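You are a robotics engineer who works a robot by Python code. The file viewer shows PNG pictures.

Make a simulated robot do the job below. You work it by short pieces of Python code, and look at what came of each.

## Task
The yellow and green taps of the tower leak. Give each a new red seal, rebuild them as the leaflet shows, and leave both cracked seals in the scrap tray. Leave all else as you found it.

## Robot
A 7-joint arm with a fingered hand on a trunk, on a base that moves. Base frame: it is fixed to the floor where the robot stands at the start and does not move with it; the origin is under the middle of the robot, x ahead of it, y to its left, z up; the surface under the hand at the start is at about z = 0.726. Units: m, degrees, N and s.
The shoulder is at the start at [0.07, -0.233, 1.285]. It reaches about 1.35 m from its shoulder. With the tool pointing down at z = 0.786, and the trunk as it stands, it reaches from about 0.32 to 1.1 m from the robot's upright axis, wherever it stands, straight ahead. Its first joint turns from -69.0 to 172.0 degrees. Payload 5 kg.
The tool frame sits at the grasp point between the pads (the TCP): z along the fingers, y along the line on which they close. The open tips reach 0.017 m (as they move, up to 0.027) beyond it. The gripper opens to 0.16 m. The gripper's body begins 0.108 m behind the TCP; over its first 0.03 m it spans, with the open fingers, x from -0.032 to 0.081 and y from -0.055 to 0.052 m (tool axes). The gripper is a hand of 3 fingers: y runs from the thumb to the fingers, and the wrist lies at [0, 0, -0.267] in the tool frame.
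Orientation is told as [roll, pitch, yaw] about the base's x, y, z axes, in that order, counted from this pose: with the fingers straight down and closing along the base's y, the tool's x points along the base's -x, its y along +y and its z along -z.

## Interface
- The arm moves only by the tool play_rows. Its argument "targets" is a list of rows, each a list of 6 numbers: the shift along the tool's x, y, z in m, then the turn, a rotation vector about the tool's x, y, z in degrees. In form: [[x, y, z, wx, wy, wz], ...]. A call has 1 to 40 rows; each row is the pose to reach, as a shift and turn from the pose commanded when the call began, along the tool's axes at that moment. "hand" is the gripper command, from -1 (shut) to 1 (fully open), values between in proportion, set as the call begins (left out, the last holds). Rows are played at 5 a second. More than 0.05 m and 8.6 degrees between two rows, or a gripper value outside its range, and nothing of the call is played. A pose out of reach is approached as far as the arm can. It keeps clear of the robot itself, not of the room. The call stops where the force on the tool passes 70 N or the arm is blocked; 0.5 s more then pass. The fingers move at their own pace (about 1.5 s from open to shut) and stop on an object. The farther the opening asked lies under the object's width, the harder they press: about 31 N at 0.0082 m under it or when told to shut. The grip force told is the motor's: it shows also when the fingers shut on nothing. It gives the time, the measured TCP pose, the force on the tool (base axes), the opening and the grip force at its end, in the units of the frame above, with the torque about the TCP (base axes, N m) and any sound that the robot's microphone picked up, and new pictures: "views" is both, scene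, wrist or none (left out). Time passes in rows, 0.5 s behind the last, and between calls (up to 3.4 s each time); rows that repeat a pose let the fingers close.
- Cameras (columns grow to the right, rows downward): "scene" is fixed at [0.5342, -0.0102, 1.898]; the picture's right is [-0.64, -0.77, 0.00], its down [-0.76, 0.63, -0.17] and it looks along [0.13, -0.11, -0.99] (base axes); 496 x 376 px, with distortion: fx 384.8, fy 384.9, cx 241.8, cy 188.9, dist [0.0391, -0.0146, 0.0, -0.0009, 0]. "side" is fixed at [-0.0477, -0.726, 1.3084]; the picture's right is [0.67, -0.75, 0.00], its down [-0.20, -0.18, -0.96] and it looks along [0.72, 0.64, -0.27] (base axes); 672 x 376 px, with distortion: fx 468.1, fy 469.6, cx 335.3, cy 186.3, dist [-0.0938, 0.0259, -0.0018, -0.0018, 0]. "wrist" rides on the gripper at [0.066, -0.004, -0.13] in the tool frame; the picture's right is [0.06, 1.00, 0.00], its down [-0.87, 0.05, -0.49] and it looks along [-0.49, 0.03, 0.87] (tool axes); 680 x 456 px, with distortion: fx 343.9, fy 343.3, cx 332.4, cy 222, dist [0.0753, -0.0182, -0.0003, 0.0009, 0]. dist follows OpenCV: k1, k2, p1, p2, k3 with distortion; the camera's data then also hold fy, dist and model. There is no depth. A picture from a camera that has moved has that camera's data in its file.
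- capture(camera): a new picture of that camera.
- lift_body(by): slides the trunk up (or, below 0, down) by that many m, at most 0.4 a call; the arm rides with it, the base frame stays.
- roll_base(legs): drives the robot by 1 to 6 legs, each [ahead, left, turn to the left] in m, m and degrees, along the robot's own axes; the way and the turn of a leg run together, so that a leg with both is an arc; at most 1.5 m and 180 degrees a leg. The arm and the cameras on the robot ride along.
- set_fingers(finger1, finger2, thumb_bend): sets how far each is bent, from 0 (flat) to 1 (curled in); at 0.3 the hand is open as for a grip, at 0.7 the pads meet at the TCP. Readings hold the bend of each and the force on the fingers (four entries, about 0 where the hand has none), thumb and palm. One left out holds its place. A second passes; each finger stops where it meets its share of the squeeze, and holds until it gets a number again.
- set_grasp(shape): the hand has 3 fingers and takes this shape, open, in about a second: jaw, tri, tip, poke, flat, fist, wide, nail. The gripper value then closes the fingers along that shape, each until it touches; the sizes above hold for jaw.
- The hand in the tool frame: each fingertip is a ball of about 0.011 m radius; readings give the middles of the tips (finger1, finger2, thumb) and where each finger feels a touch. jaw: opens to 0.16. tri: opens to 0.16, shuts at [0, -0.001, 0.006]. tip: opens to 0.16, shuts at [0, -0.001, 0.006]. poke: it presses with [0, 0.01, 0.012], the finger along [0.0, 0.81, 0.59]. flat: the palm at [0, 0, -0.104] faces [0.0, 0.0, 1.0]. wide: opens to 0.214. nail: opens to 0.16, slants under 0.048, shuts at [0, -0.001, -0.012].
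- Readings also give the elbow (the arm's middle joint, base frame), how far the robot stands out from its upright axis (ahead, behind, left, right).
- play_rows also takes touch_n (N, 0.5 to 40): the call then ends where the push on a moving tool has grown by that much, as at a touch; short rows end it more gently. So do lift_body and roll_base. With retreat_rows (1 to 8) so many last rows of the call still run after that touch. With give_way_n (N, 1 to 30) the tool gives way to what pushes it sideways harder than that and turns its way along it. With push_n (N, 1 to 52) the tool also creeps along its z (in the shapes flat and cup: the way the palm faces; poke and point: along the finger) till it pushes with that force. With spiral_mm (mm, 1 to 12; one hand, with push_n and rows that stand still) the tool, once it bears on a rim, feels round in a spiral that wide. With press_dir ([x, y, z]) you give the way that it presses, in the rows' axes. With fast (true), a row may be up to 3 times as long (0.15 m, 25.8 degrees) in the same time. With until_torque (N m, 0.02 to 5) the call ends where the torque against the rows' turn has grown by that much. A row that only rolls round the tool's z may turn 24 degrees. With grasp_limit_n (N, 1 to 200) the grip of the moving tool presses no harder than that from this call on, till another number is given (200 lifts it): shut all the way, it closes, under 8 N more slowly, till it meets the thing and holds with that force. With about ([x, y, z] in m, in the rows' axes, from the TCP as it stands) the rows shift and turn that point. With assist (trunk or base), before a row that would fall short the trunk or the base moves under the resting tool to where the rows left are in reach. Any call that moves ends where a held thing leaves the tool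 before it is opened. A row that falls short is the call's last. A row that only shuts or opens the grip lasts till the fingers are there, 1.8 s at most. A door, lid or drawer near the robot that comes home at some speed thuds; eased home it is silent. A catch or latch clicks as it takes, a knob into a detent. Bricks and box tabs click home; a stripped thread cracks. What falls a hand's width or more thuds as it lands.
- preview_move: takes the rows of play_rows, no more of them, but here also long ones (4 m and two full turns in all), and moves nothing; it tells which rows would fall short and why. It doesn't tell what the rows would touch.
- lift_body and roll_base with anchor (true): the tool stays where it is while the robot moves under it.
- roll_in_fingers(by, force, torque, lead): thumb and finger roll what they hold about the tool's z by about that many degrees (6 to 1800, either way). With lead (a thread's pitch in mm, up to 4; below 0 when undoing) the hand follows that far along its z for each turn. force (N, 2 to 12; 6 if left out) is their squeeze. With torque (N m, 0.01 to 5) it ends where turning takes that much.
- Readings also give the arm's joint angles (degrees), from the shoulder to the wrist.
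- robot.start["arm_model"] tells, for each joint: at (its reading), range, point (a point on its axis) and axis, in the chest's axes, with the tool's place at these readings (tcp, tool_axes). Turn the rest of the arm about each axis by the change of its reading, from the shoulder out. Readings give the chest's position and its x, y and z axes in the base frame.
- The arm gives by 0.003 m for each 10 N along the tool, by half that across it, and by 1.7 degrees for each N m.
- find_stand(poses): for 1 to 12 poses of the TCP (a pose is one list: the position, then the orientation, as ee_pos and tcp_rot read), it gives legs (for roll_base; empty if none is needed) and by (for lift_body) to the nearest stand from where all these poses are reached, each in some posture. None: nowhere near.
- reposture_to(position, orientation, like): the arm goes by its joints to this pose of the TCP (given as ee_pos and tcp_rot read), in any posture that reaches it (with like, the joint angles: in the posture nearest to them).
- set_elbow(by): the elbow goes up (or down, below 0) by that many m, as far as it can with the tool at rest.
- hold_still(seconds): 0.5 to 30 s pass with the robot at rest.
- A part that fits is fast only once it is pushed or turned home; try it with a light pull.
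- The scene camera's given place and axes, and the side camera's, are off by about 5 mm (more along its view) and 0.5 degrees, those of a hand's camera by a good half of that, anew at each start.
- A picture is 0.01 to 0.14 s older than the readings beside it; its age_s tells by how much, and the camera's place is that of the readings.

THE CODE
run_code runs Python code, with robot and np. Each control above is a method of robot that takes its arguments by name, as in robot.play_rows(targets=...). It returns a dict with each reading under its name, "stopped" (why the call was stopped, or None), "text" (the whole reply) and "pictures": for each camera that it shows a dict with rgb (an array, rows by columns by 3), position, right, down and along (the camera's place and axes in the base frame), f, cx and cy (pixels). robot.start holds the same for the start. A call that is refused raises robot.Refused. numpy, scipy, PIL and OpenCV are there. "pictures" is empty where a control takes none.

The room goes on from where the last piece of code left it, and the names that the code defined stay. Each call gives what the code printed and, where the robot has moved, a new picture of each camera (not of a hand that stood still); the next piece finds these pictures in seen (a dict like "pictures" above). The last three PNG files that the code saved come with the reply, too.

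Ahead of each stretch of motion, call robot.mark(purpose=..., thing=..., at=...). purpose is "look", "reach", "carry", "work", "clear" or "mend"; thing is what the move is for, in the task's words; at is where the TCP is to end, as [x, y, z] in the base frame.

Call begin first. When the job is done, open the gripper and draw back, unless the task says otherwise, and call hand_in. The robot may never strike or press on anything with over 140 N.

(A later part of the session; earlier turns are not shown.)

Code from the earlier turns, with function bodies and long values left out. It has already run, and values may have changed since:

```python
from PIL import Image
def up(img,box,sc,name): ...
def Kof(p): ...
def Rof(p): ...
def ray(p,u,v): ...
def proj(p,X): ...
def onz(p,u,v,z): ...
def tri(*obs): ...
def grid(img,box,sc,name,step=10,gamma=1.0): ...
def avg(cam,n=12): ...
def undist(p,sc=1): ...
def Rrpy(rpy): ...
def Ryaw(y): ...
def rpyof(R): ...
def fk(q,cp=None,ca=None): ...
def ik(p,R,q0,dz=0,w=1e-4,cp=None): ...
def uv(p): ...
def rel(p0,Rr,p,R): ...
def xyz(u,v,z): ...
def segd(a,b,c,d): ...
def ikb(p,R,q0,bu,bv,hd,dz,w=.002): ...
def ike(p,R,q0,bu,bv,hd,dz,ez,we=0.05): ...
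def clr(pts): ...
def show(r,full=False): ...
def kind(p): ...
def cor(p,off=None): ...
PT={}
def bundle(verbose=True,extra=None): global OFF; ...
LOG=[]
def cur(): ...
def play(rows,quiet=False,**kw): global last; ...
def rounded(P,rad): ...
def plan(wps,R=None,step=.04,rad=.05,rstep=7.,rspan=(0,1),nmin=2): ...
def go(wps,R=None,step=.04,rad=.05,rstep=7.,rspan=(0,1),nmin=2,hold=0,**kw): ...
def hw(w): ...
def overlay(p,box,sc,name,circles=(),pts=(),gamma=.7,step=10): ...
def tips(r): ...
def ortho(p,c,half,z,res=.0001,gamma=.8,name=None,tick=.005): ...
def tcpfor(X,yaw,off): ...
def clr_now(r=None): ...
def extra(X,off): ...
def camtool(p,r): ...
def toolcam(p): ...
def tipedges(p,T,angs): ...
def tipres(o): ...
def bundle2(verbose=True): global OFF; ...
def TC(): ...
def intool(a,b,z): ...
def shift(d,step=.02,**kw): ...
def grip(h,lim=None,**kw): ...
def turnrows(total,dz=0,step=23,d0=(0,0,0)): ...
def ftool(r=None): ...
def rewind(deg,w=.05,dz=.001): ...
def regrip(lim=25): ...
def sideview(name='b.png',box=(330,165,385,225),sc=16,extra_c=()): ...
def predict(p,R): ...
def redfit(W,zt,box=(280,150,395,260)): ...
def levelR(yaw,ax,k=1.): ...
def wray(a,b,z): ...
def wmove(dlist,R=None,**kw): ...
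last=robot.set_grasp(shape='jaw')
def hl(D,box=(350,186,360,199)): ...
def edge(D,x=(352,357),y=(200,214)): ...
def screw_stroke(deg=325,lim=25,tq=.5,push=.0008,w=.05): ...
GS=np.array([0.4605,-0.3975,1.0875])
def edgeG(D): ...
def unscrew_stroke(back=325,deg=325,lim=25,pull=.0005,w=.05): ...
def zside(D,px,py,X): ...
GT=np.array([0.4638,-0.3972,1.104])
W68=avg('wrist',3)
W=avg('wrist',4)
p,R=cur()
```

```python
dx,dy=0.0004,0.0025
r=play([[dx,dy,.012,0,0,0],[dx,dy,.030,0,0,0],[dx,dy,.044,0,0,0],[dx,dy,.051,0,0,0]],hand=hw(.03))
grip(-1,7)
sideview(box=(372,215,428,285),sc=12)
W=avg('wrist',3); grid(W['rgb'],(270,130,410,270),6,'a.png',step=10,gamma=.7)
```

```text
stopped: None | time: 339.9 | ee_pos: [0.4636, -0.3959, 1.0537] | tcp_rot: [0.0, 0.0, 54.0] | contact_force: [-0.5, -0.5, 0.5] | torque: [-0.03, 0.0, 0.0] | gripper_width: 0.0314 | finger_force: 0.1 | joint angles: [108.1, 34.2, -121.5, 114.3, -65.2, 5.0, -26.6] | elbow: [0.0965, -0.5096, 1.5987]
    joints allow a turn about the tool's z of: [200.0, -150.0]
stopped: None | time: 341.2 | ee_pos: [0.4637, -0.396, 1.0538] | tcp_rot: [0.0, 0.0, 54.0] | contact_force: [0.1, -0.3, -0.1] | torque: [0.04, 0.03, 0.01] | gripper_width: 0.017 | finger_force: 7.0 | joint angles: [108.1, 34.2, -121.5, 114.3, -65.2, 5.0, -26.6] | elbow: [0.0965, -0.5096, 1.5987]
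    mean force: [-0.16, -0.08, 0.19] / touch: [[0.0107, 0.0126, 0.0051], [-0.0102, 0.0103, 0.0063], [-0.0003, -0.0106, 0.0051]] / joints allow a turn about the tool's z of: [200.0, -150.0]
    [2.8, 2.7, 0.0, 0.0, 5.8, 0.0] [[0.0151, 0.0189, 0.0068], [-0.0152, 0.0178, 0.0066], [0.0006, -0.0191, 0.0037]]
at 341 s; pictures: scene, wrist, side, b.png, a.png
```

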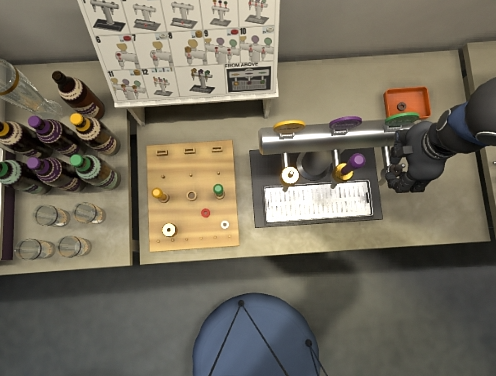

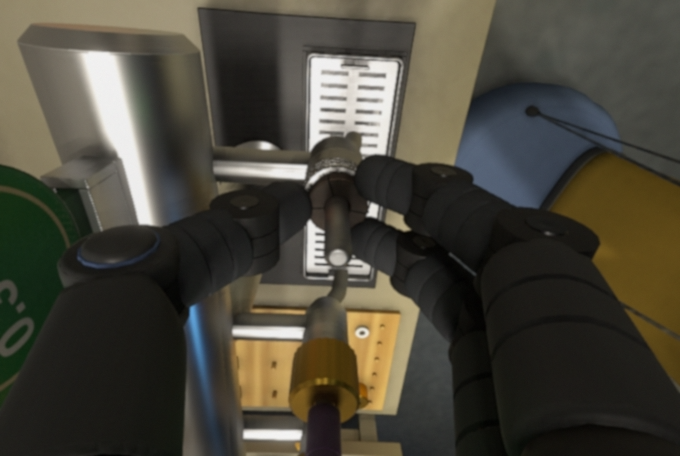

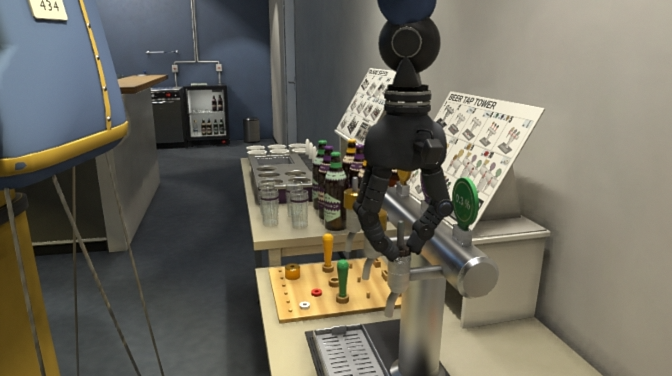

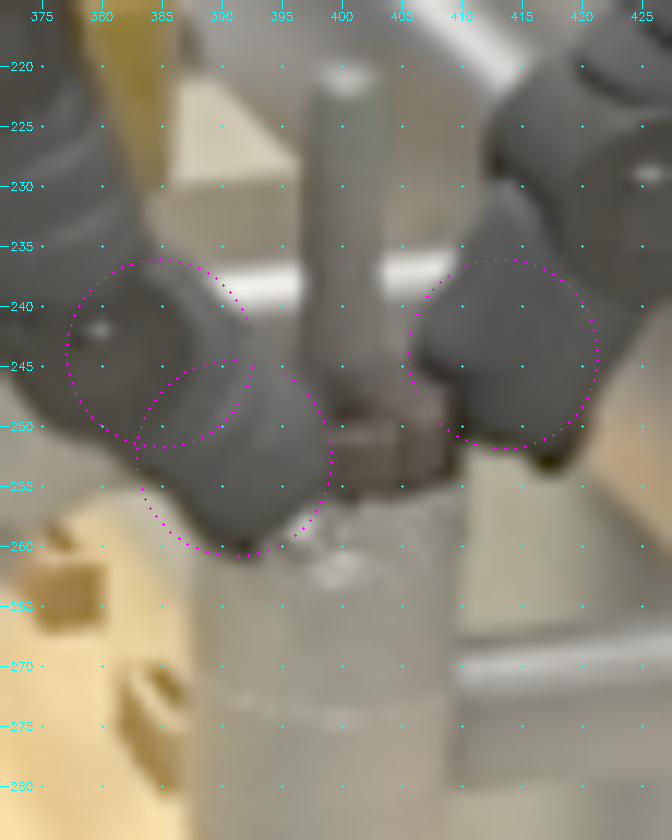

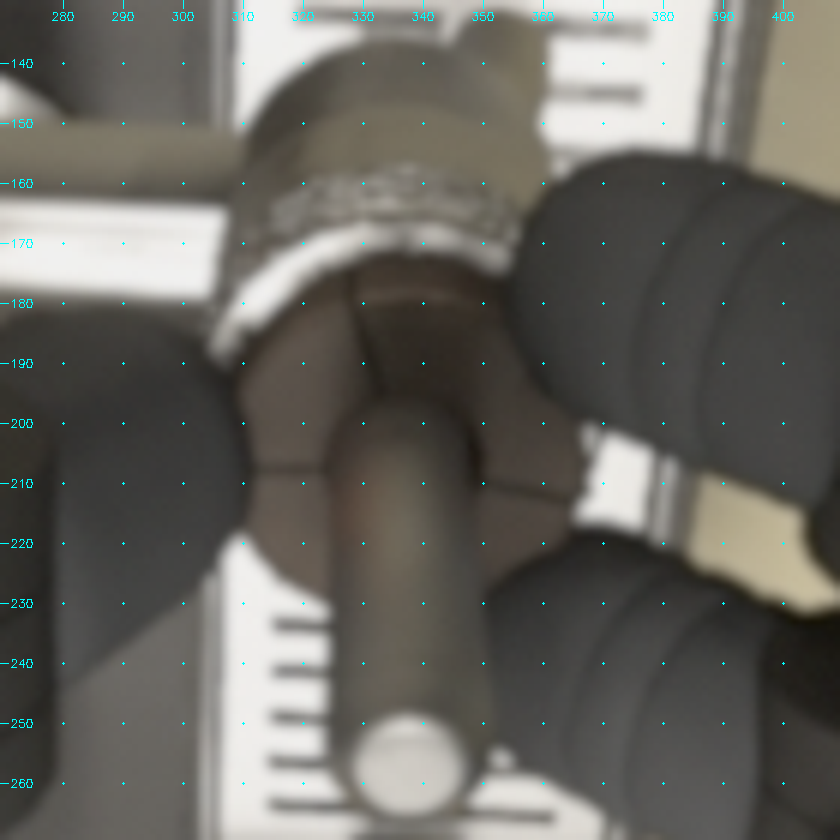

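```python
robot.mark(purpose='carry',thing='green tap cracked seal',at=[float(x) for x in xyz(.868,-.255,.752)])
r=play([[0,0,-z,0,0,0] for z in (.003,.008,.016,.026,.036,.046,.057)],touch_n=4)
print(r['finger forces'],r['fingertips'])
W=avg('wrist',3); grid(W['rgb'],(270,130,410,270),6,'a.png',step=10,gamma=.7)
sideview(box=(372,175,428,275),sc=9);
```

```text
stopped: None | time: 344.1 | ee_pos: [0.4638, -0.3962, 1.1127] | tcp_rot: [0.0, 0.0, 54.0] | contact_force: [-0.6, -0.9, -0.1] | torque: [0.01, 0.02, -0.03] | gripper_width: 0.0167 | finger_force: 7.4 | joint angles: [112.0, 35.3, -119.0, 115.6, -68.5, 9.1, -26.1] | elbow: [0.078, -0.5042, 1.6294]
    touch: [[0.0087, 0.0116, 0.0058], [-0.0099, 0.0113, 0.0059], [-0.0002, -0.0103, 0.005]] / joints allow a turn about the tool's z of: [200.0, -150.0]
[3.3, 3.1, 0.0, 0.0, 6.2, 0.0] [[0.0151, 0.0189, 0.0068], [-0.0155, 0.0177, 0.0065], [0.0006, -0.0191, 0.0037]]
at 344 s; pictures: scene, wrist, side, a.png, b.png
```

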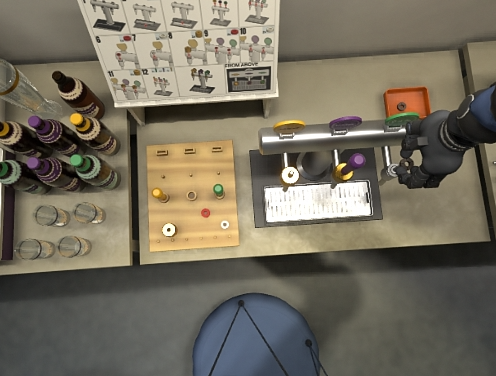

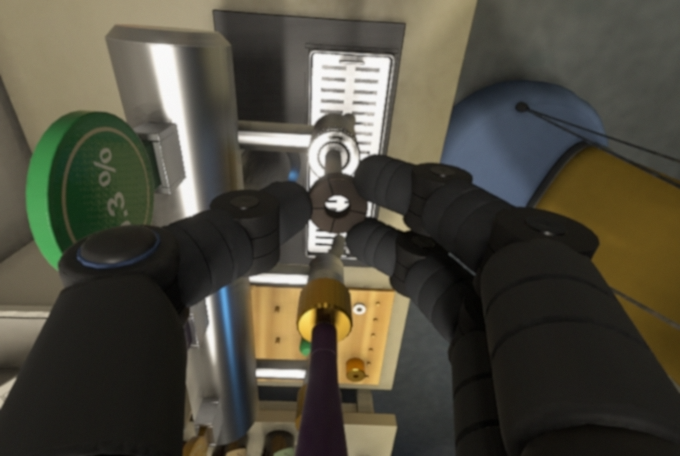

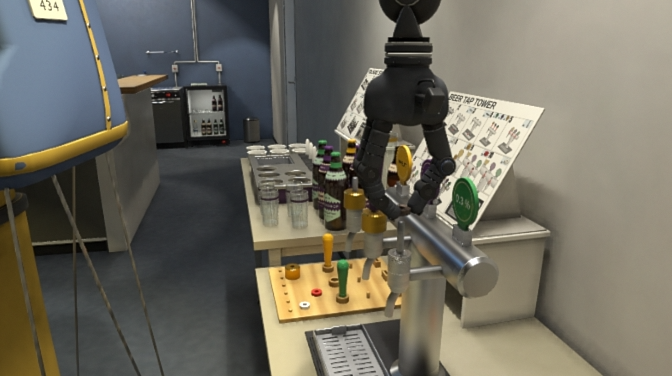

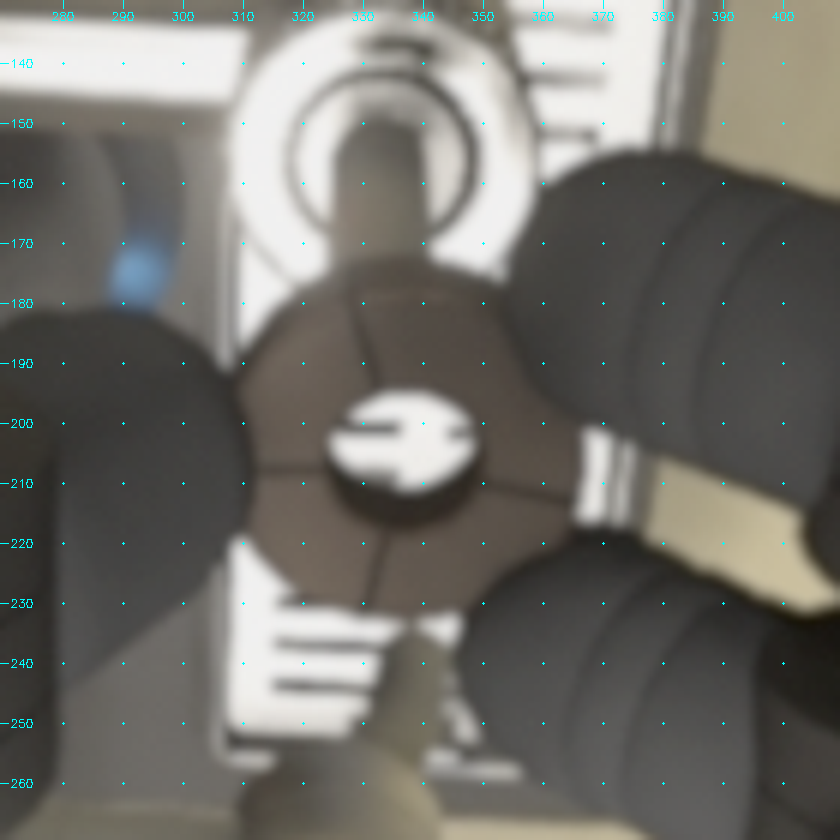

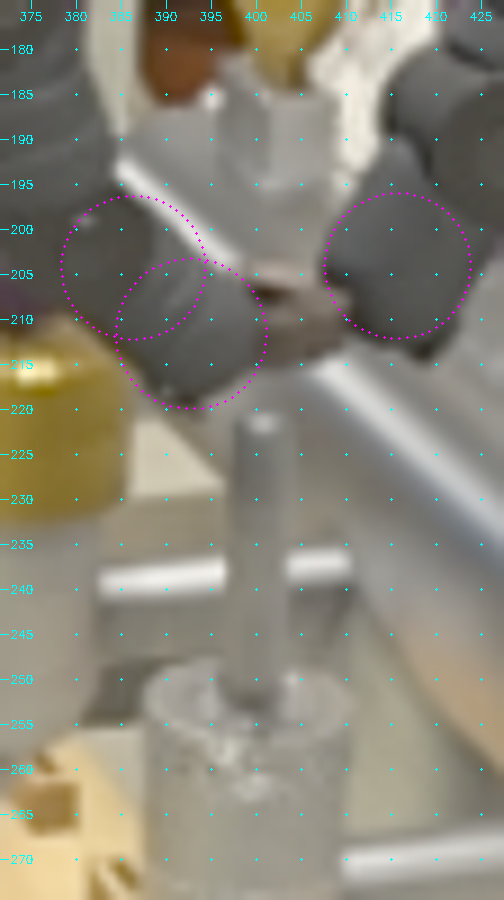

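```python
wps=[xyz(.612,-.09,1.16),xyz(.74,-.22,1.17),xyz(.868,-.255,1.03),xyz(.868,-.255,.785)]
rows=plan(wps,54,step=.045,rad=[.04,.08,.08])
print(len(rows))
print(robot.preview_move(targets=[[float(x) for x in w] for w in rows])['text'])
S=avg('scene',4); grid(S['rgb'],(370,75,445,135),10,'a.png',step=10)
```

```text
17
every row is in reach
fingertips at the last pose, as now bent (base frame): [[0.526, -0.717, 0.778], [0.545, -0.694, 0.778], [0.566, -0.728, 0.78]]
at 344 s; pictures: scene, wrist, side, a.png
```

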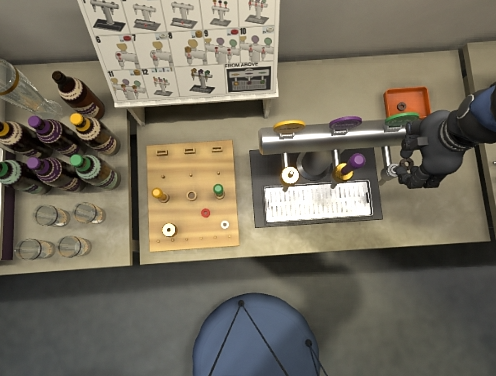

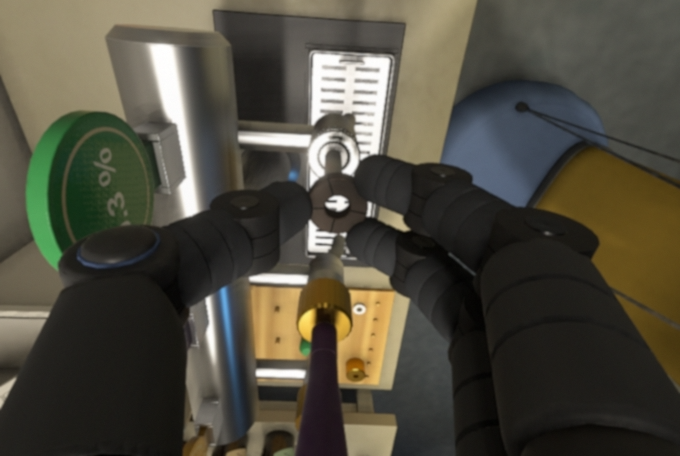

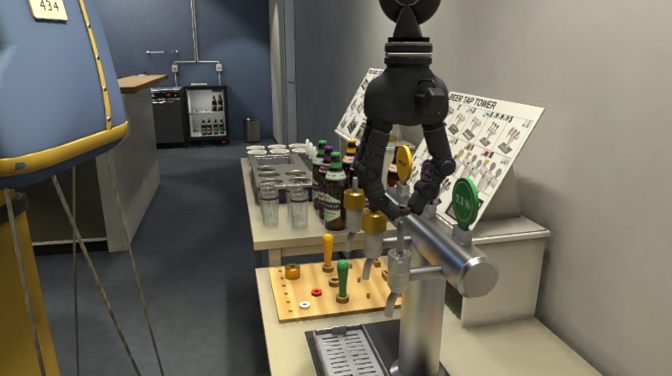

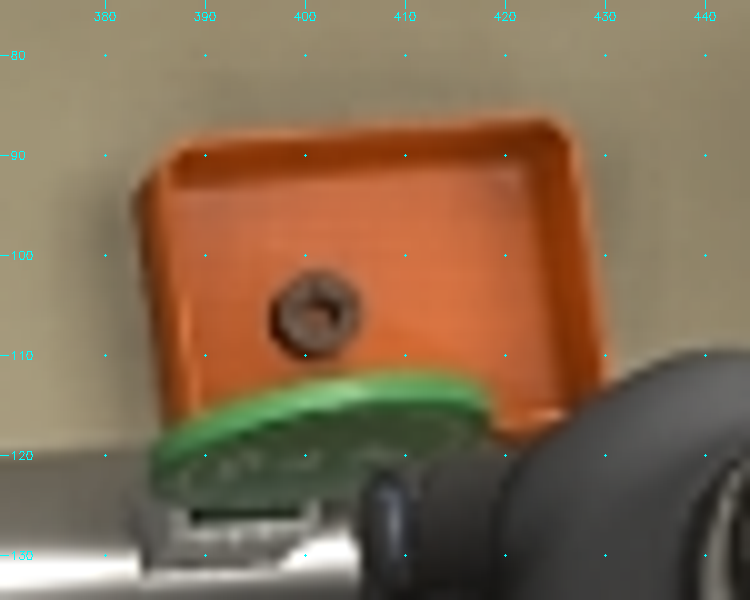

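```python
for w in wps: print(predict(w,Ryaw(54)))
wps=[xyz(.610,-.09,1.165),xyz(.74,-.22,1.18),xyz(.868,-.258,1.03),xyz(.868,-.258,.785)]
r=go(wps,54,step=.045,rad=[.04,.08,.08])
print(uv(cur()[0]),clr_now(),r['finger forces'])
```

```text
(array([ 116.,   39., -119.,  115.,  -71.,   13.,  -31.]), np.float64(0.352), array([ 0.325, -0.381,  1.649]))
(array([ 115.,   36., -125.,   90.,  -71.,   20.,  -53.]), np.float64(0.399), array([ 0.347, -0.364,  1.647]))
(array([ 103.,   22., -134.,   62.,  -59.,   28.,  -61.]), np.float64(0.325), array([ 0.458, -0.27 ,  1.556]))
(array([  85.,   15., -141.,   46.,  -45.,   29.,  -58.]), np.float64(0.166), array([ 0.493, -0.214,  1.384]))
stopped: None | time: 348.3 | ee_pos: [0.5476, -0.7187, 0.7852] | tcp_rot: [0.0, 0.0, 54.0] | contact_force: [-0.4, 0.3, 0.4] | torque: [-0.03, 0.0, 0.0] | gripper_width: 0.0167 | finger_force: 7.3 | joint angles: [80.2, 17.5, -124.6, 40.8, -56.5, 20.1, -71.1] | elbow: [0.2537, -0.4649, 1.3537]
    touch: [[0.0097, 0.0121, 0.005], [-0.0099, 0.0115, 0.0062], [-0.0002, -0.01, 0.0065]] / joints allow a turn about the tool's z of: [280.0, -110.0]
[ 0.8655 -0.2596  0.7852] (0.179, array([ 0.482, -0.228,  1.353]), array([ 0.854, -0.225,  1.146])) [3.0, 3.1, 0.1, 0.1, 5.9, 0.0]
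at 348 s; pictures: scene, wrist, side
```

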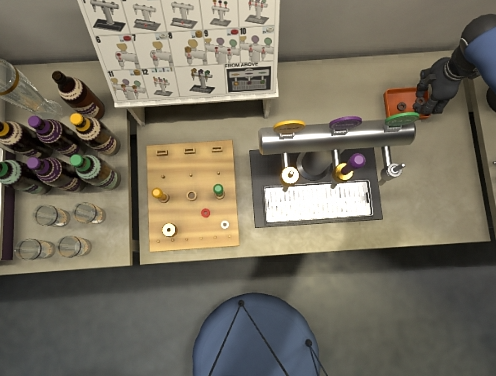

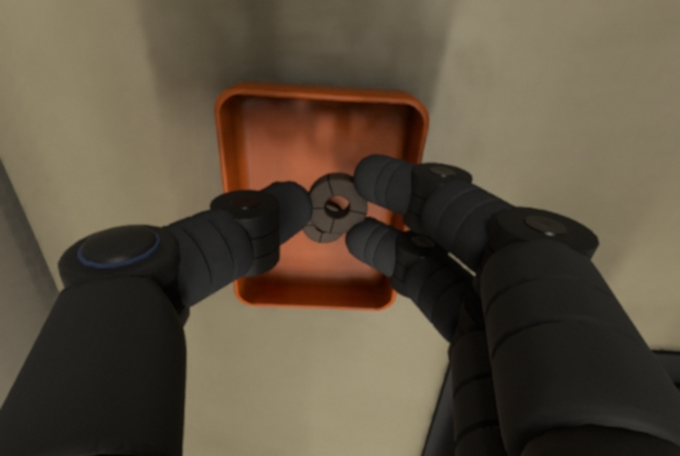

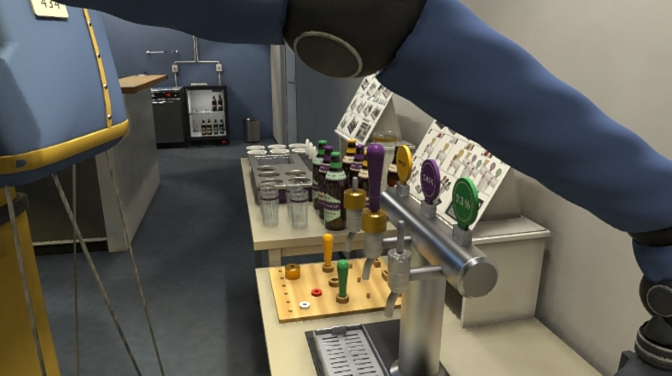

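```python
for px,z in [((222,95),.755),((424,103),.755),((238,302),.755),((395,305),.755),((325,88),.755),((245,115),.729),((405,120),.729),((326,221),.735)]:
    print(px,uv(wray(*px,z)))
print([uv(t) for t in tips(last)])
```

```text
(222, 95) [ 0.9158 -0.2987  0.755 ]
(424, 103) [ 0.828  -0.3013  0.755 ]
(238, 302) [ 0.9171 -0.1796  0.755 ]
(395, 305) [ 0.822  -0.1832  0.755 ]
(325, 88) [ 0.8716 -0.3048  0.755 ]
(245, 115) [ 0.9124 -0.2849  0.729 ]
(405, 120) [ 0.8291 -0.288   0.729 ]
(326, 221) [ 0.867 -0.228  0.735]
[array([ 0.8466, -0.2747,  0.7784]), array([ 0.8478, -0.2441,  0.7787]), array([ 0.8846, -0.2602,  0.7815])]
at 348 s; pictures: none, as the robot has not moved
```

```python
p,_=cur(); T=xyz(.870,-.258,.752); d=T-p
r=wmove([d*np.array([f2,f2,f]) for f,f2 in ((.25,.5),(.55,1),(.8,1),(1,1))],touch_n=2.5)
robot.mark(purpose='clear',thing='green tap cracked seal',at=[float(x) for x in xyz(.868,-.255,.85)])
r=grip(hw(.028))
print(uv(cur()[0]))
```

```text
stopped: None | time: 350.3 | ee_pos: [0.5541, -0.72, 0.7512] | tcp_rot: [0.0, 0.0, 54.0] | contact_force: [-0.5, 0.5, -0.2] | torque: [0.0, 0.01, -0.02] | gripper_width: 0.0155 | finger_force: 7.2 | joint angles: [76.9, 14.3, -126.0, 33.7, -55.0, 22.7, -72.7] | elbow: [0.275, -0.446, 1.3216]
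    touch: [[0.0096, 0.0122, 0.0064], [-0.0093, 0.0117, 0.0076], [0.0003, -0.0103, 0.0057]] / joints allow a turn about the tool's z of: [290.0, -110.0]
stopped: None | time: 352.2 | ee_pos: [0.5527, -0.7203, 0.752] | tcp_rot: [0.0, 0.0, 54.0] | contact_force: [0.7, 0.2, -0.3] | torque: [0.0, -0.04, -0.01] | gripper_width: 0.0267 | finger_force: 0.0 | joint angles: [77.0, 14.6, -125.9, 34.2, -55.0, 22.4, -72.6] | elbow: [0.2739, -0.4442, 1.3241]
    mean force: [-0.07, -0.03, 0.03] / joints allow a turn about the tool's z of: [290.0, -110.0]
    [0.1, 0.1, 0.0, 0.0, 0.0, 0.1] [[0.0154, 0.0239, 0.0055], [-0.0149, 0.0252, 0.0066], [-0.0001, -0.026, 0.0051]]
[ 0.8705 -0.2579  0.752 ]
at 352 s; pictures: scene, wrist, side
```

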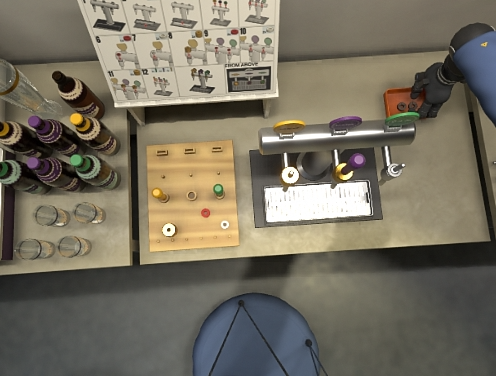

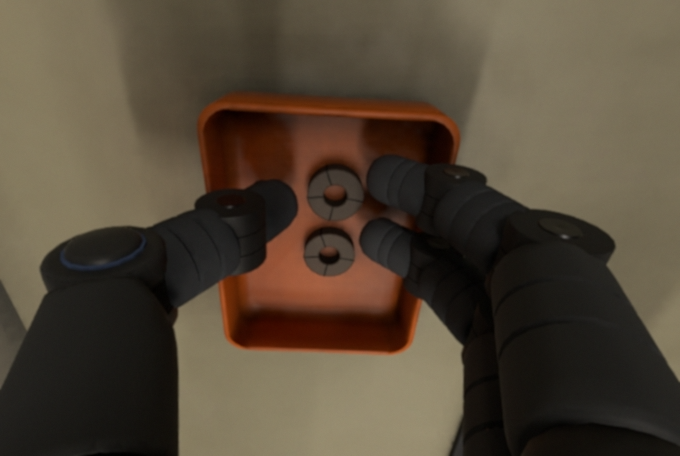

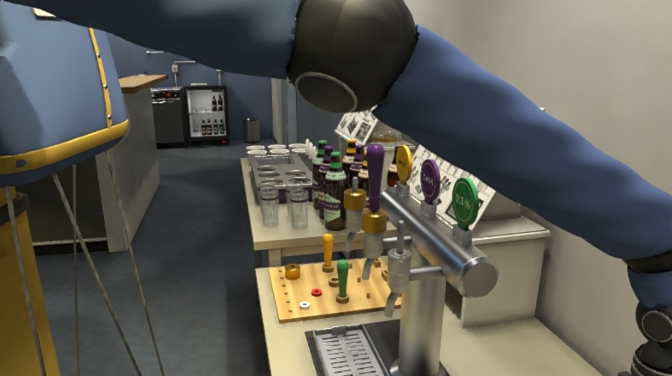

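```python
S2=PT['seal2']; print(uv(S2))
robot.mark(purpose='reach',thing='new red seal for the green tap',at=[float(S2[0]),float(S2[1]),0.731])
wps=[xyz(.870,-.258,1.05),xyz(.76,-.20,1.235),xyz(.56,.10,1.235),xyz(.555,.41,1.16),xyz(.558,.412,.89)]
rows=plan(wps,-36,step=.045,rad=[.08]*4,rspan=(.2,.8)); print(len(rows))
pv=robot.preview_move(targets=[[float(x) for x in w] for w in rows])['text']; print(pv)
if pv.startswith('every'):
    r=play(rows)
    print(uv(cur()[0]),clr_now())
```

```text
[0.5671 0.4118 0.7402]
34
every row is in reach
fingertips at the last pose, as now bent (base frame): [[0.696, 0.034, 0.881], [0.721, 0.017, 0.881], [0.679, -0.015, 0.882]]
stopped: None | time: 360.1 | ee_pos: [0.6931, 0.0048, 0.8861] | tcp_rot: [-0.1, 0.2, -35.9] | contact_force: [0.0, -0.3, 0.0] | torque: [-0.02, 0.02, 0.04] | gripper_width: 0.0267 | finger_force: 0.0 | joint angles: [90.5, -11.2, -119.5, 96.9, -60.7, -2.9, 93.6] | elbow: [0.4756, -0.2896, 1.4595]
    joints allow a turn about the tool's z of: [80.0, -270.0]
[0.5579 0.4113 0.8861] (0.242, array([0.559, 0.046, 1.459]), array([0.562, 0.416, 1.248]))
at 360 s; pictures: scene, wrist, side
```

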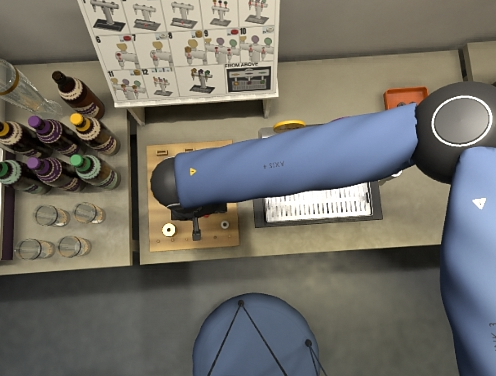

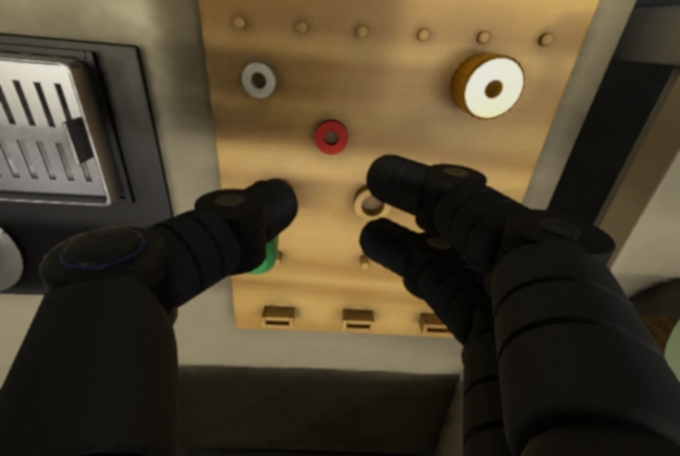

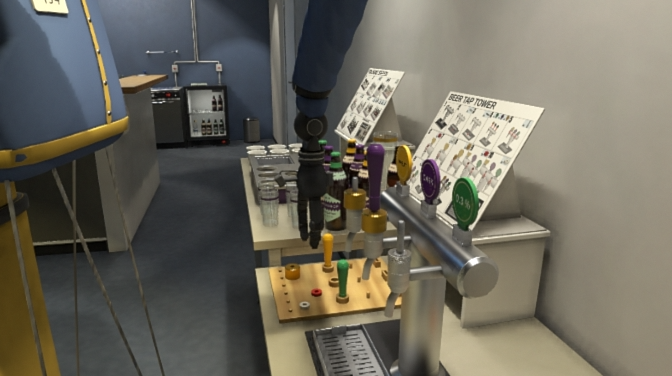

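```python
W=avg('wrist',3)
fit=redfit(W,cur()[0][2]-.7405,box=(305,110,360,165)); print(fit)
for f in fit: print(wray(*f[1],.7405), uv(wray(*f[1],.7405)))
print(uv(wray(259,80,.7415)),wray(259,80,.7415), uv(wray(494,88,.762)))
for yaw in (-36,-30): print(predict(np.array([S2[0],S2[1],.731]),Ryaw(yaw)))
```

```text
[(np.False_, array([330.7, 136.9]), array([33.1, 33.5]), array([-0.0079, -0.0004,  0.1456])), (np.True_, array([331. , 137.7]), array([12.5, 13.6]), array([-0.0085, -0.0001,  0.1456]))]
[ 0.6987 -0.      0.7405] [0.5653 0.4106 0.7405]
[ 0.6994 -0.0002  0.7405] [0.5659 0.4109 0.7405]
[0.5274 0.3556 0.7415] [ 0.6357 -0.0223  0.7415] [0.5196 0.5185 0.762 ]
(array([  79.,  -14., -129.,   84.,  -53.,   -7.,   86.]), np.float64(0.143), array([0.544, 0.076, 1.349]))
(array([  80.,  -15., -130.,   84.,  -52.,   -6.,   81.]), np.float64(0.146), array([0.545, 0.081, 1.355]))
at 360 s; pictures: none, as the robot has not moved
```

```python
last=robot.set_grasp(shape='nail'); LOG.append(last)
S2=np.array([0.6995,-0.0002,.7405])
T=tcpfor([S2[0],S2[1],.762],-36,[.001,0,0])
r=go([T],-36,step=.02,hand=hw(.035),hold=1)
print(r['fingertips'])
W=avg('wrist',3); p,R=cur()
fit=redfit(W,p[2]-.7405,box=(280,130,395,260)); print(fit)
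grid(W['rgb'],(270,130,410,270),6,'a.png',step=10,gamma=.7)
```

```text
stopped: None | time: 363.5 | ee_pos: [0.7009, -0.0013, 0.7646] | tcp_rot: [-0.1, 0.1, -35.9] | contact_force: [0.1, 0.7, 0.3] | torque: [0.0, 0.01, -0.02] | gripper_width: 0.042 | finger_force: 0.0 | joint angles: [76.3, -10.3, -119.4, 85.2, -62.4, -11.3, 82.6] | elbow: [0.4547, -0.2804, 1.3292]
    joints allow a turn about the tool's z of: [100.0, -270.0]
[[0.0156, 0.0283, -0.012], [-0.0144, 0.028, -0.0129], [0.0002, -0.0349, -0.0102]]
[(np.False_, array([329.6, 186.6]), array([51.8, 57.3]), array([ 0.0021, -0.0014,  0.0241])), (np.True_, array([329.9, 188.3]), array([19.4, 21. ]), array([ 0.0013, -0.0012,  0.0241]))]
at 364 s; pictures: scene, wrist, side, a.png
```

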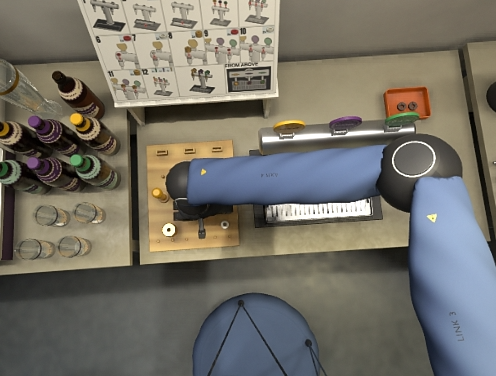

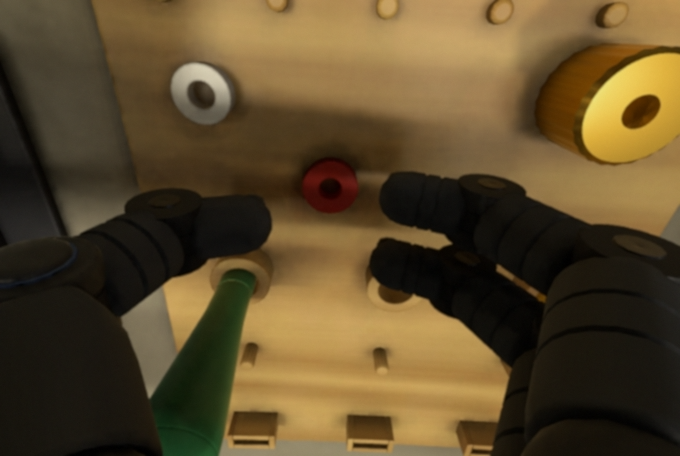

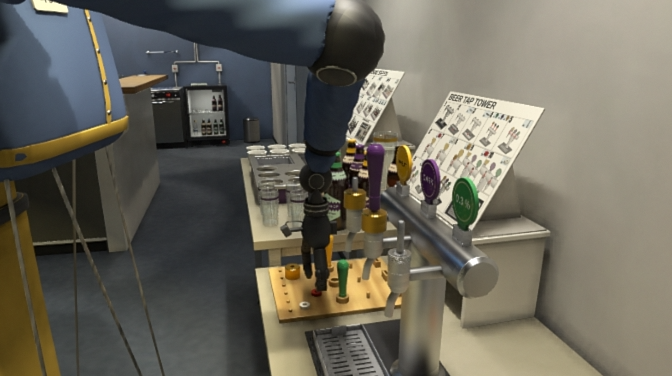

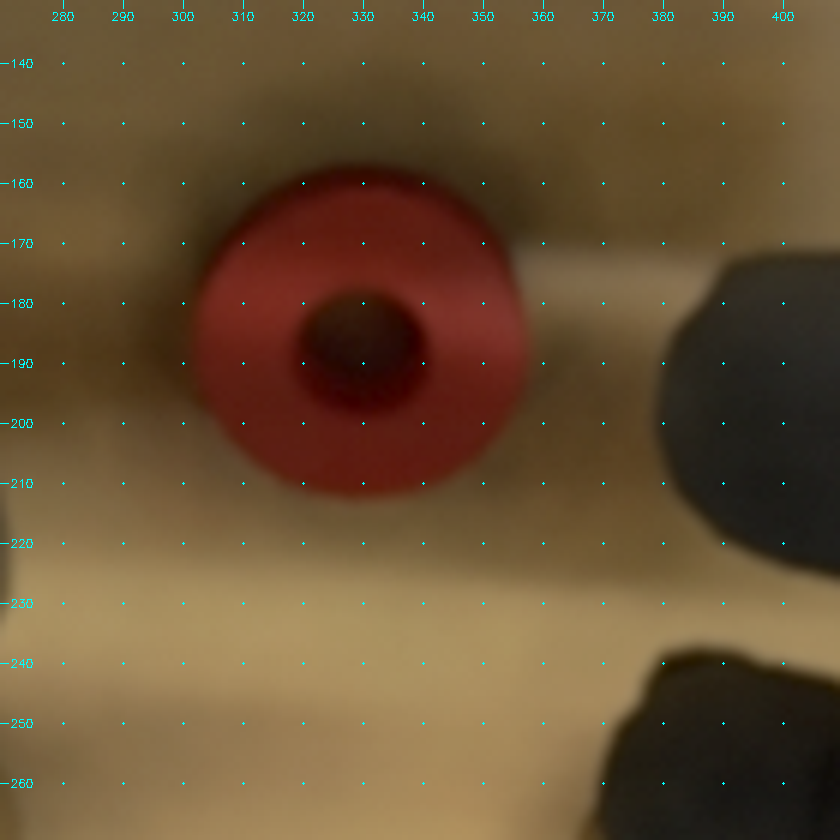

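```python
dx,dy=.0004,-.0012
r=play([[dx,dy,z,0,0,0] for z in (.010,.020,.027,.031,.0345,.037)],touch_n=3)
print(r['fingertips'],r['finger forces'])
W=avg('wrist',3); p,R=cur()
fit=redfit(W,p[2]-.7405,box=(280,170,395,270)); print(fit)
grid(W['rgb'],(270,150,410,290),6,'a.png',step=10,gamma=.7)
```

```text
stopped: stopped in row 6: the force on the tool changed by as much as was asked; the commanded pose now lies on the row's line, as far along as the tool got | time: 365.9 | ee_pos: [0.7007, -0.0019, 0.731] | tcp_rot: [-0.1, 0.1, -35.9] | contact_force: [0.1, 0.7, 1.0] | torque: [-0.04, 0.0, -0.01] | gripper_width: 0.0351 | finger_force: 0.1 | joint angles: [73.8, -10.6, -120.7, 82.1, -60.8, -12.2, 80.3] | elbow: [0.4538, -0.2796, 1.3032]
    touch: [-, [-0.0181, 0.0224, -0.001], -] / joints allow a turn about the tool's z of: [100.0, -270.0]
[[0.0156, 0.0283, -0.012], [-0.0144, 0.028, -0.0129], [-0.0004, -0.0298, -0.013]] [0.1, 1.1, 0.1, 0.0, 0.1, 0.0]
[(np.False_, array([331.6, 218.6]), array([61.9, 69.2]), array([ 0.0032, -0.0005, -0.0095])), (np.True_, array([331.5, 220.2]), array([20.1, 24.1]), array([ 0.0024, -0.0005, -0.0095]))]
at 366 s; pictures: scene, wrist, side, a.png
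```

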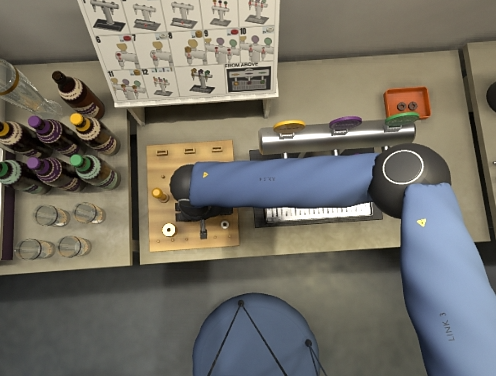

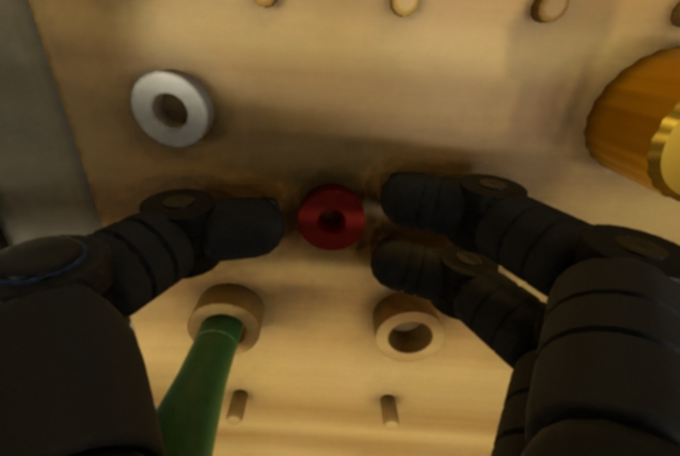

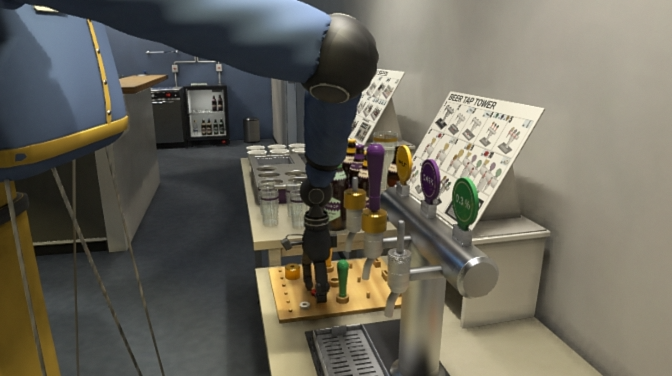

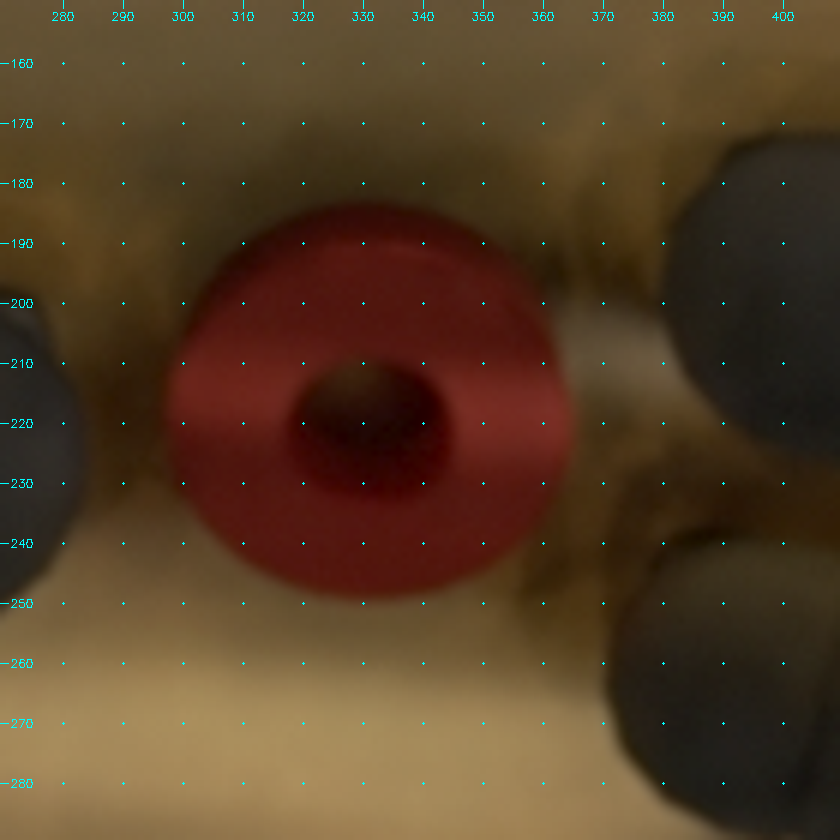

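```python
r=play([[0]*6]*6,hand=-1,grasp_limit_n=5,push_n=3)
print(r['fingertips'],r['finger forces'])
W=avg('wrist',3); grid(W['rgb'],(270,150,410,290),6,'b.png',step=10,gamma=.7)
robot.mark(purpose='carry',thing='new red seal for the green tap',at=[float(GS[0]),float(GS[1]),1.040])
r=play([[0,0,-z,0,0,0] for z in (.004,.012,.020,.028,.036)])
print(r['fingertips'],r['finger forces'])
W=avg('wrist',3); grid(W['rgb'],(270,150,410,290),6,'a.png',step=10,gamma=.7)
print(redfit(W,-.0085,box=(280,170,395,270)))
```

```text
stopped: None | time: 368.1 | ee_pos: [0.7008, -0.0017, 0.7298] | tcp_rot: [0.0, 0.2, -35.9] | contact_force: [0.1, 0.5, 3.4] | torque: [0.04, 0.0, -0.01] | gripper_width: 0.0154 | finger_force: 4.7 | joint angles: [73.7, -10.7, -120.7, 82.0, -60.8, -12.2, 80.2] | elbow: [0.4547, -0.2757, 1.3016]
    mean force: [0.41, -0.02, 2.5] / touch: [[0.0092, 0.0115, -0.0038], [-0.0094, 0.0092, -0.005], [0.0009, -0.0136, -0.0094]] / joints allow a turn about the tool's z of: [100.0, -270.0]
[[0.0148, 0.0179, -0.0124], [-0.0147, 0.0163, -0.0116], [0.0005, -0.0215, -0.0133]] [3.5, 2.1, 0.0, 0.0, 4.2, 0.0]
stopped: None | time: 369.5 | ee_pos: [0.7003, -0.0017, 0.7655] | tcp_rot: [-0.1, 0.1, -35.9] | contact_force: [-0.4, -0.3, 0.1] | torque: [0.03, -0.01, 0.01] | gripper_width: 0.0146 | finger_force: 2.9 | joint angles: [75.8, -9.9, -118.6, 85.4, -63.1, -12.0, 82.3] | elbow: [0.456, -0.2869, 1.3223]
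    touch: [[0.0095, 0.0108, -0.0029], [-0.0094, 0.0087, -0.0047], [0.0009, -0.0135, -0.0087]] / joints allow a turn about the tool's z of: [100.0, -270.0]
[[0.0146, 0.0183, -0.0106], [-0.0141, 0.0159, -0.011], [0.0005, -0.0215, -0.0133]] [2.4, 1.6, 0.0, 0.0, 3.4, 0.0]
[(np.False_, array([328.3, 214.4]), array([59.3, 64. ]), array([ 0.0044, -0.0019, -0.0085])), (np.True_, array([331. , 216.4]), array([17.1, 25.1]), array([ 0.0036, -0.0008, -0.0085]))]
at 370 s; pictures: scene, wrist, side, b.png, a.png
```

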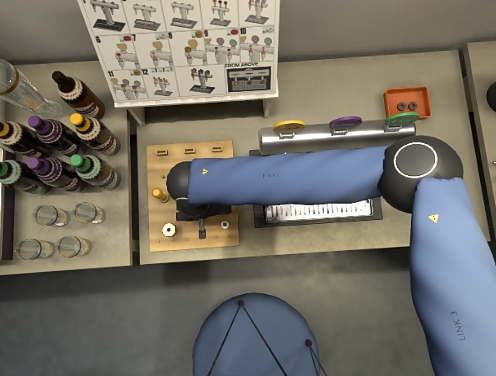

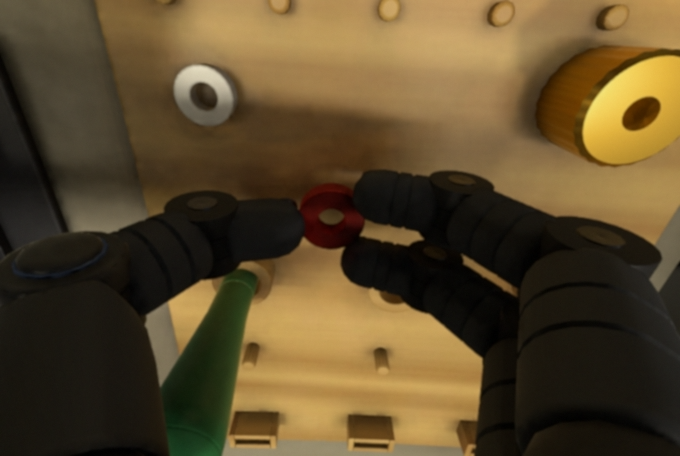

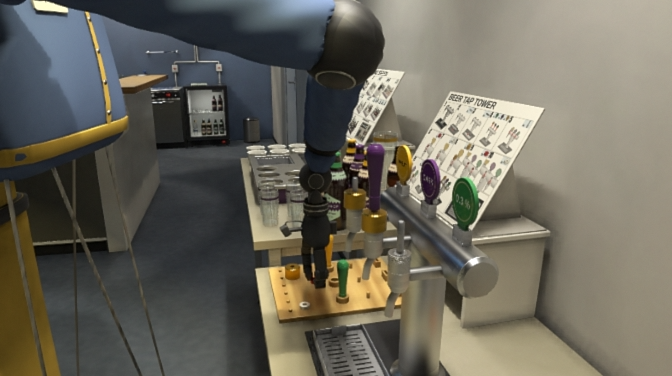

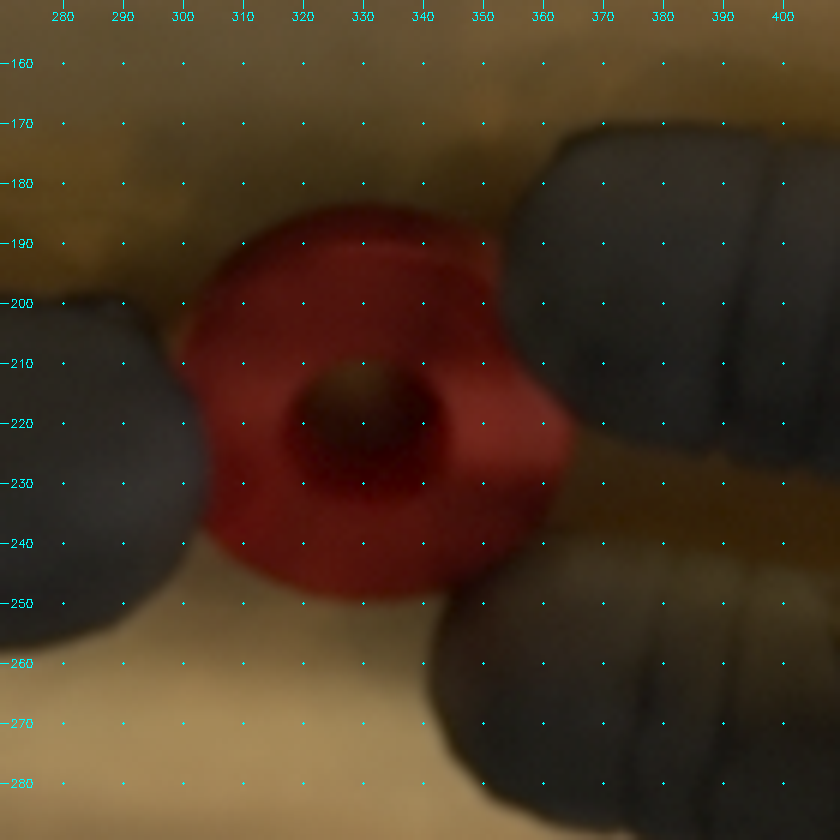

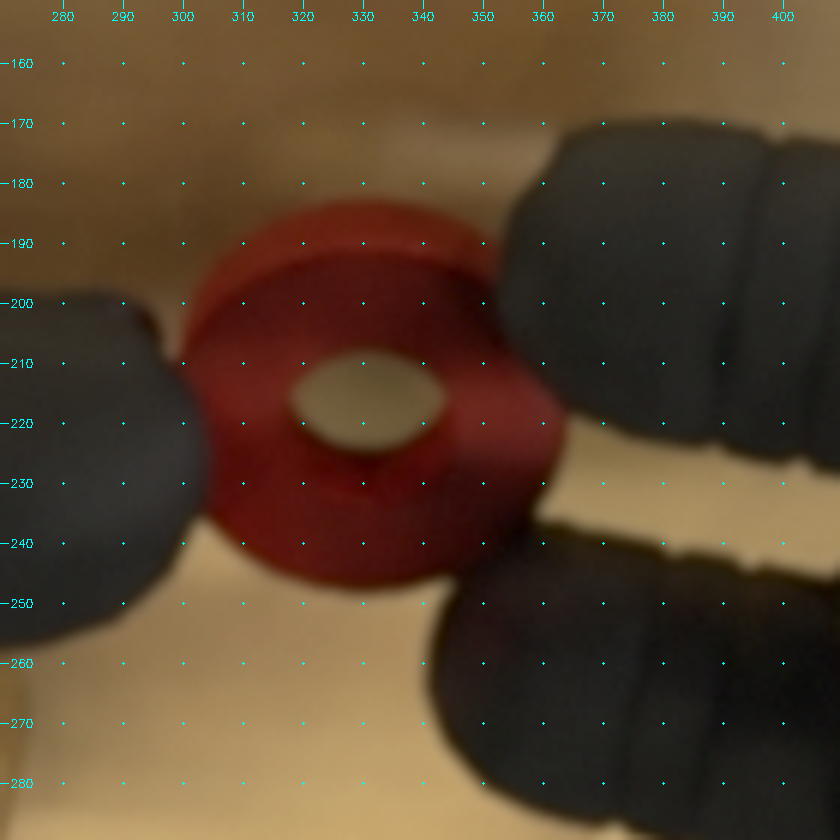

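```python
GS2=np.array([0.4620,-0.3962])
off=[.0022,-.0008,0]
T=tcpfor([GS2[0],GS2[1],1.100],-5,off)
wps=[xyz(.565,.412,1.10),xyz(.58,.25,1.225),np.r_[T[:2],1.225],T]
rows=plan(wps,-5,step=.04,rad=[.10,.08,.04],rspan=(.25,.8)); print(len(rows))
pv=robot.preview_move(targets=[[float(x) for x in w] for w in rows])['text']; print(pv)
if pv.startswith('every'):
    r=play(rows)
    print(r['fingertips'],r['finger forces'])
    W=avg('wrist',3); grid(W['rgb'],(280,150,390,270),7,'a.png',step=10,gamma=.7)
    sideview(box=(372,185,428,275),sc=9)
```

```text
26
every row is in reach
fingertips at the last pose, as now bent (base frame): [[0.45, -0.375, 1.111], [0.48, -0.379, 1.111], [0.461, -0.416, 1.113]]
stopped: None | time: 375.9 | ee_pos: [0.4633, -0.3945, 1.098] | tcp_rot: [0.0, -0.1, -5.1] | contact_force: [0.0, 0.8, 0.7] | torque: [-0.02, -0.01, -0.01] | gripper_width: 0.0139 | finger_force: 5.4 | joint angles: [110.2, 35.0, -119.7, 115.5, -67.1, 7.0, 33.2] | elbow: [0.0874, -0.5086, 1.6209]
    touch: [[0.0092, 0.0095, -0.0021], [-0.0091, 0.0084, -0.0035], [0.0014, -0.0131, -0.0084]] / joints allow a turn about the tool's z of: [140.0, -210.0]
[[0.0152, 0.0175, -0.0109], [-0.015, 0.0157, -0.0119], [0.0005, -0.0215, -0.0133]] [3.1, 2.3, 0.0, 0.1, 4.1, 0.0]
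at 376 s; pictures: scene, wrist, side, a.png, b.png
```

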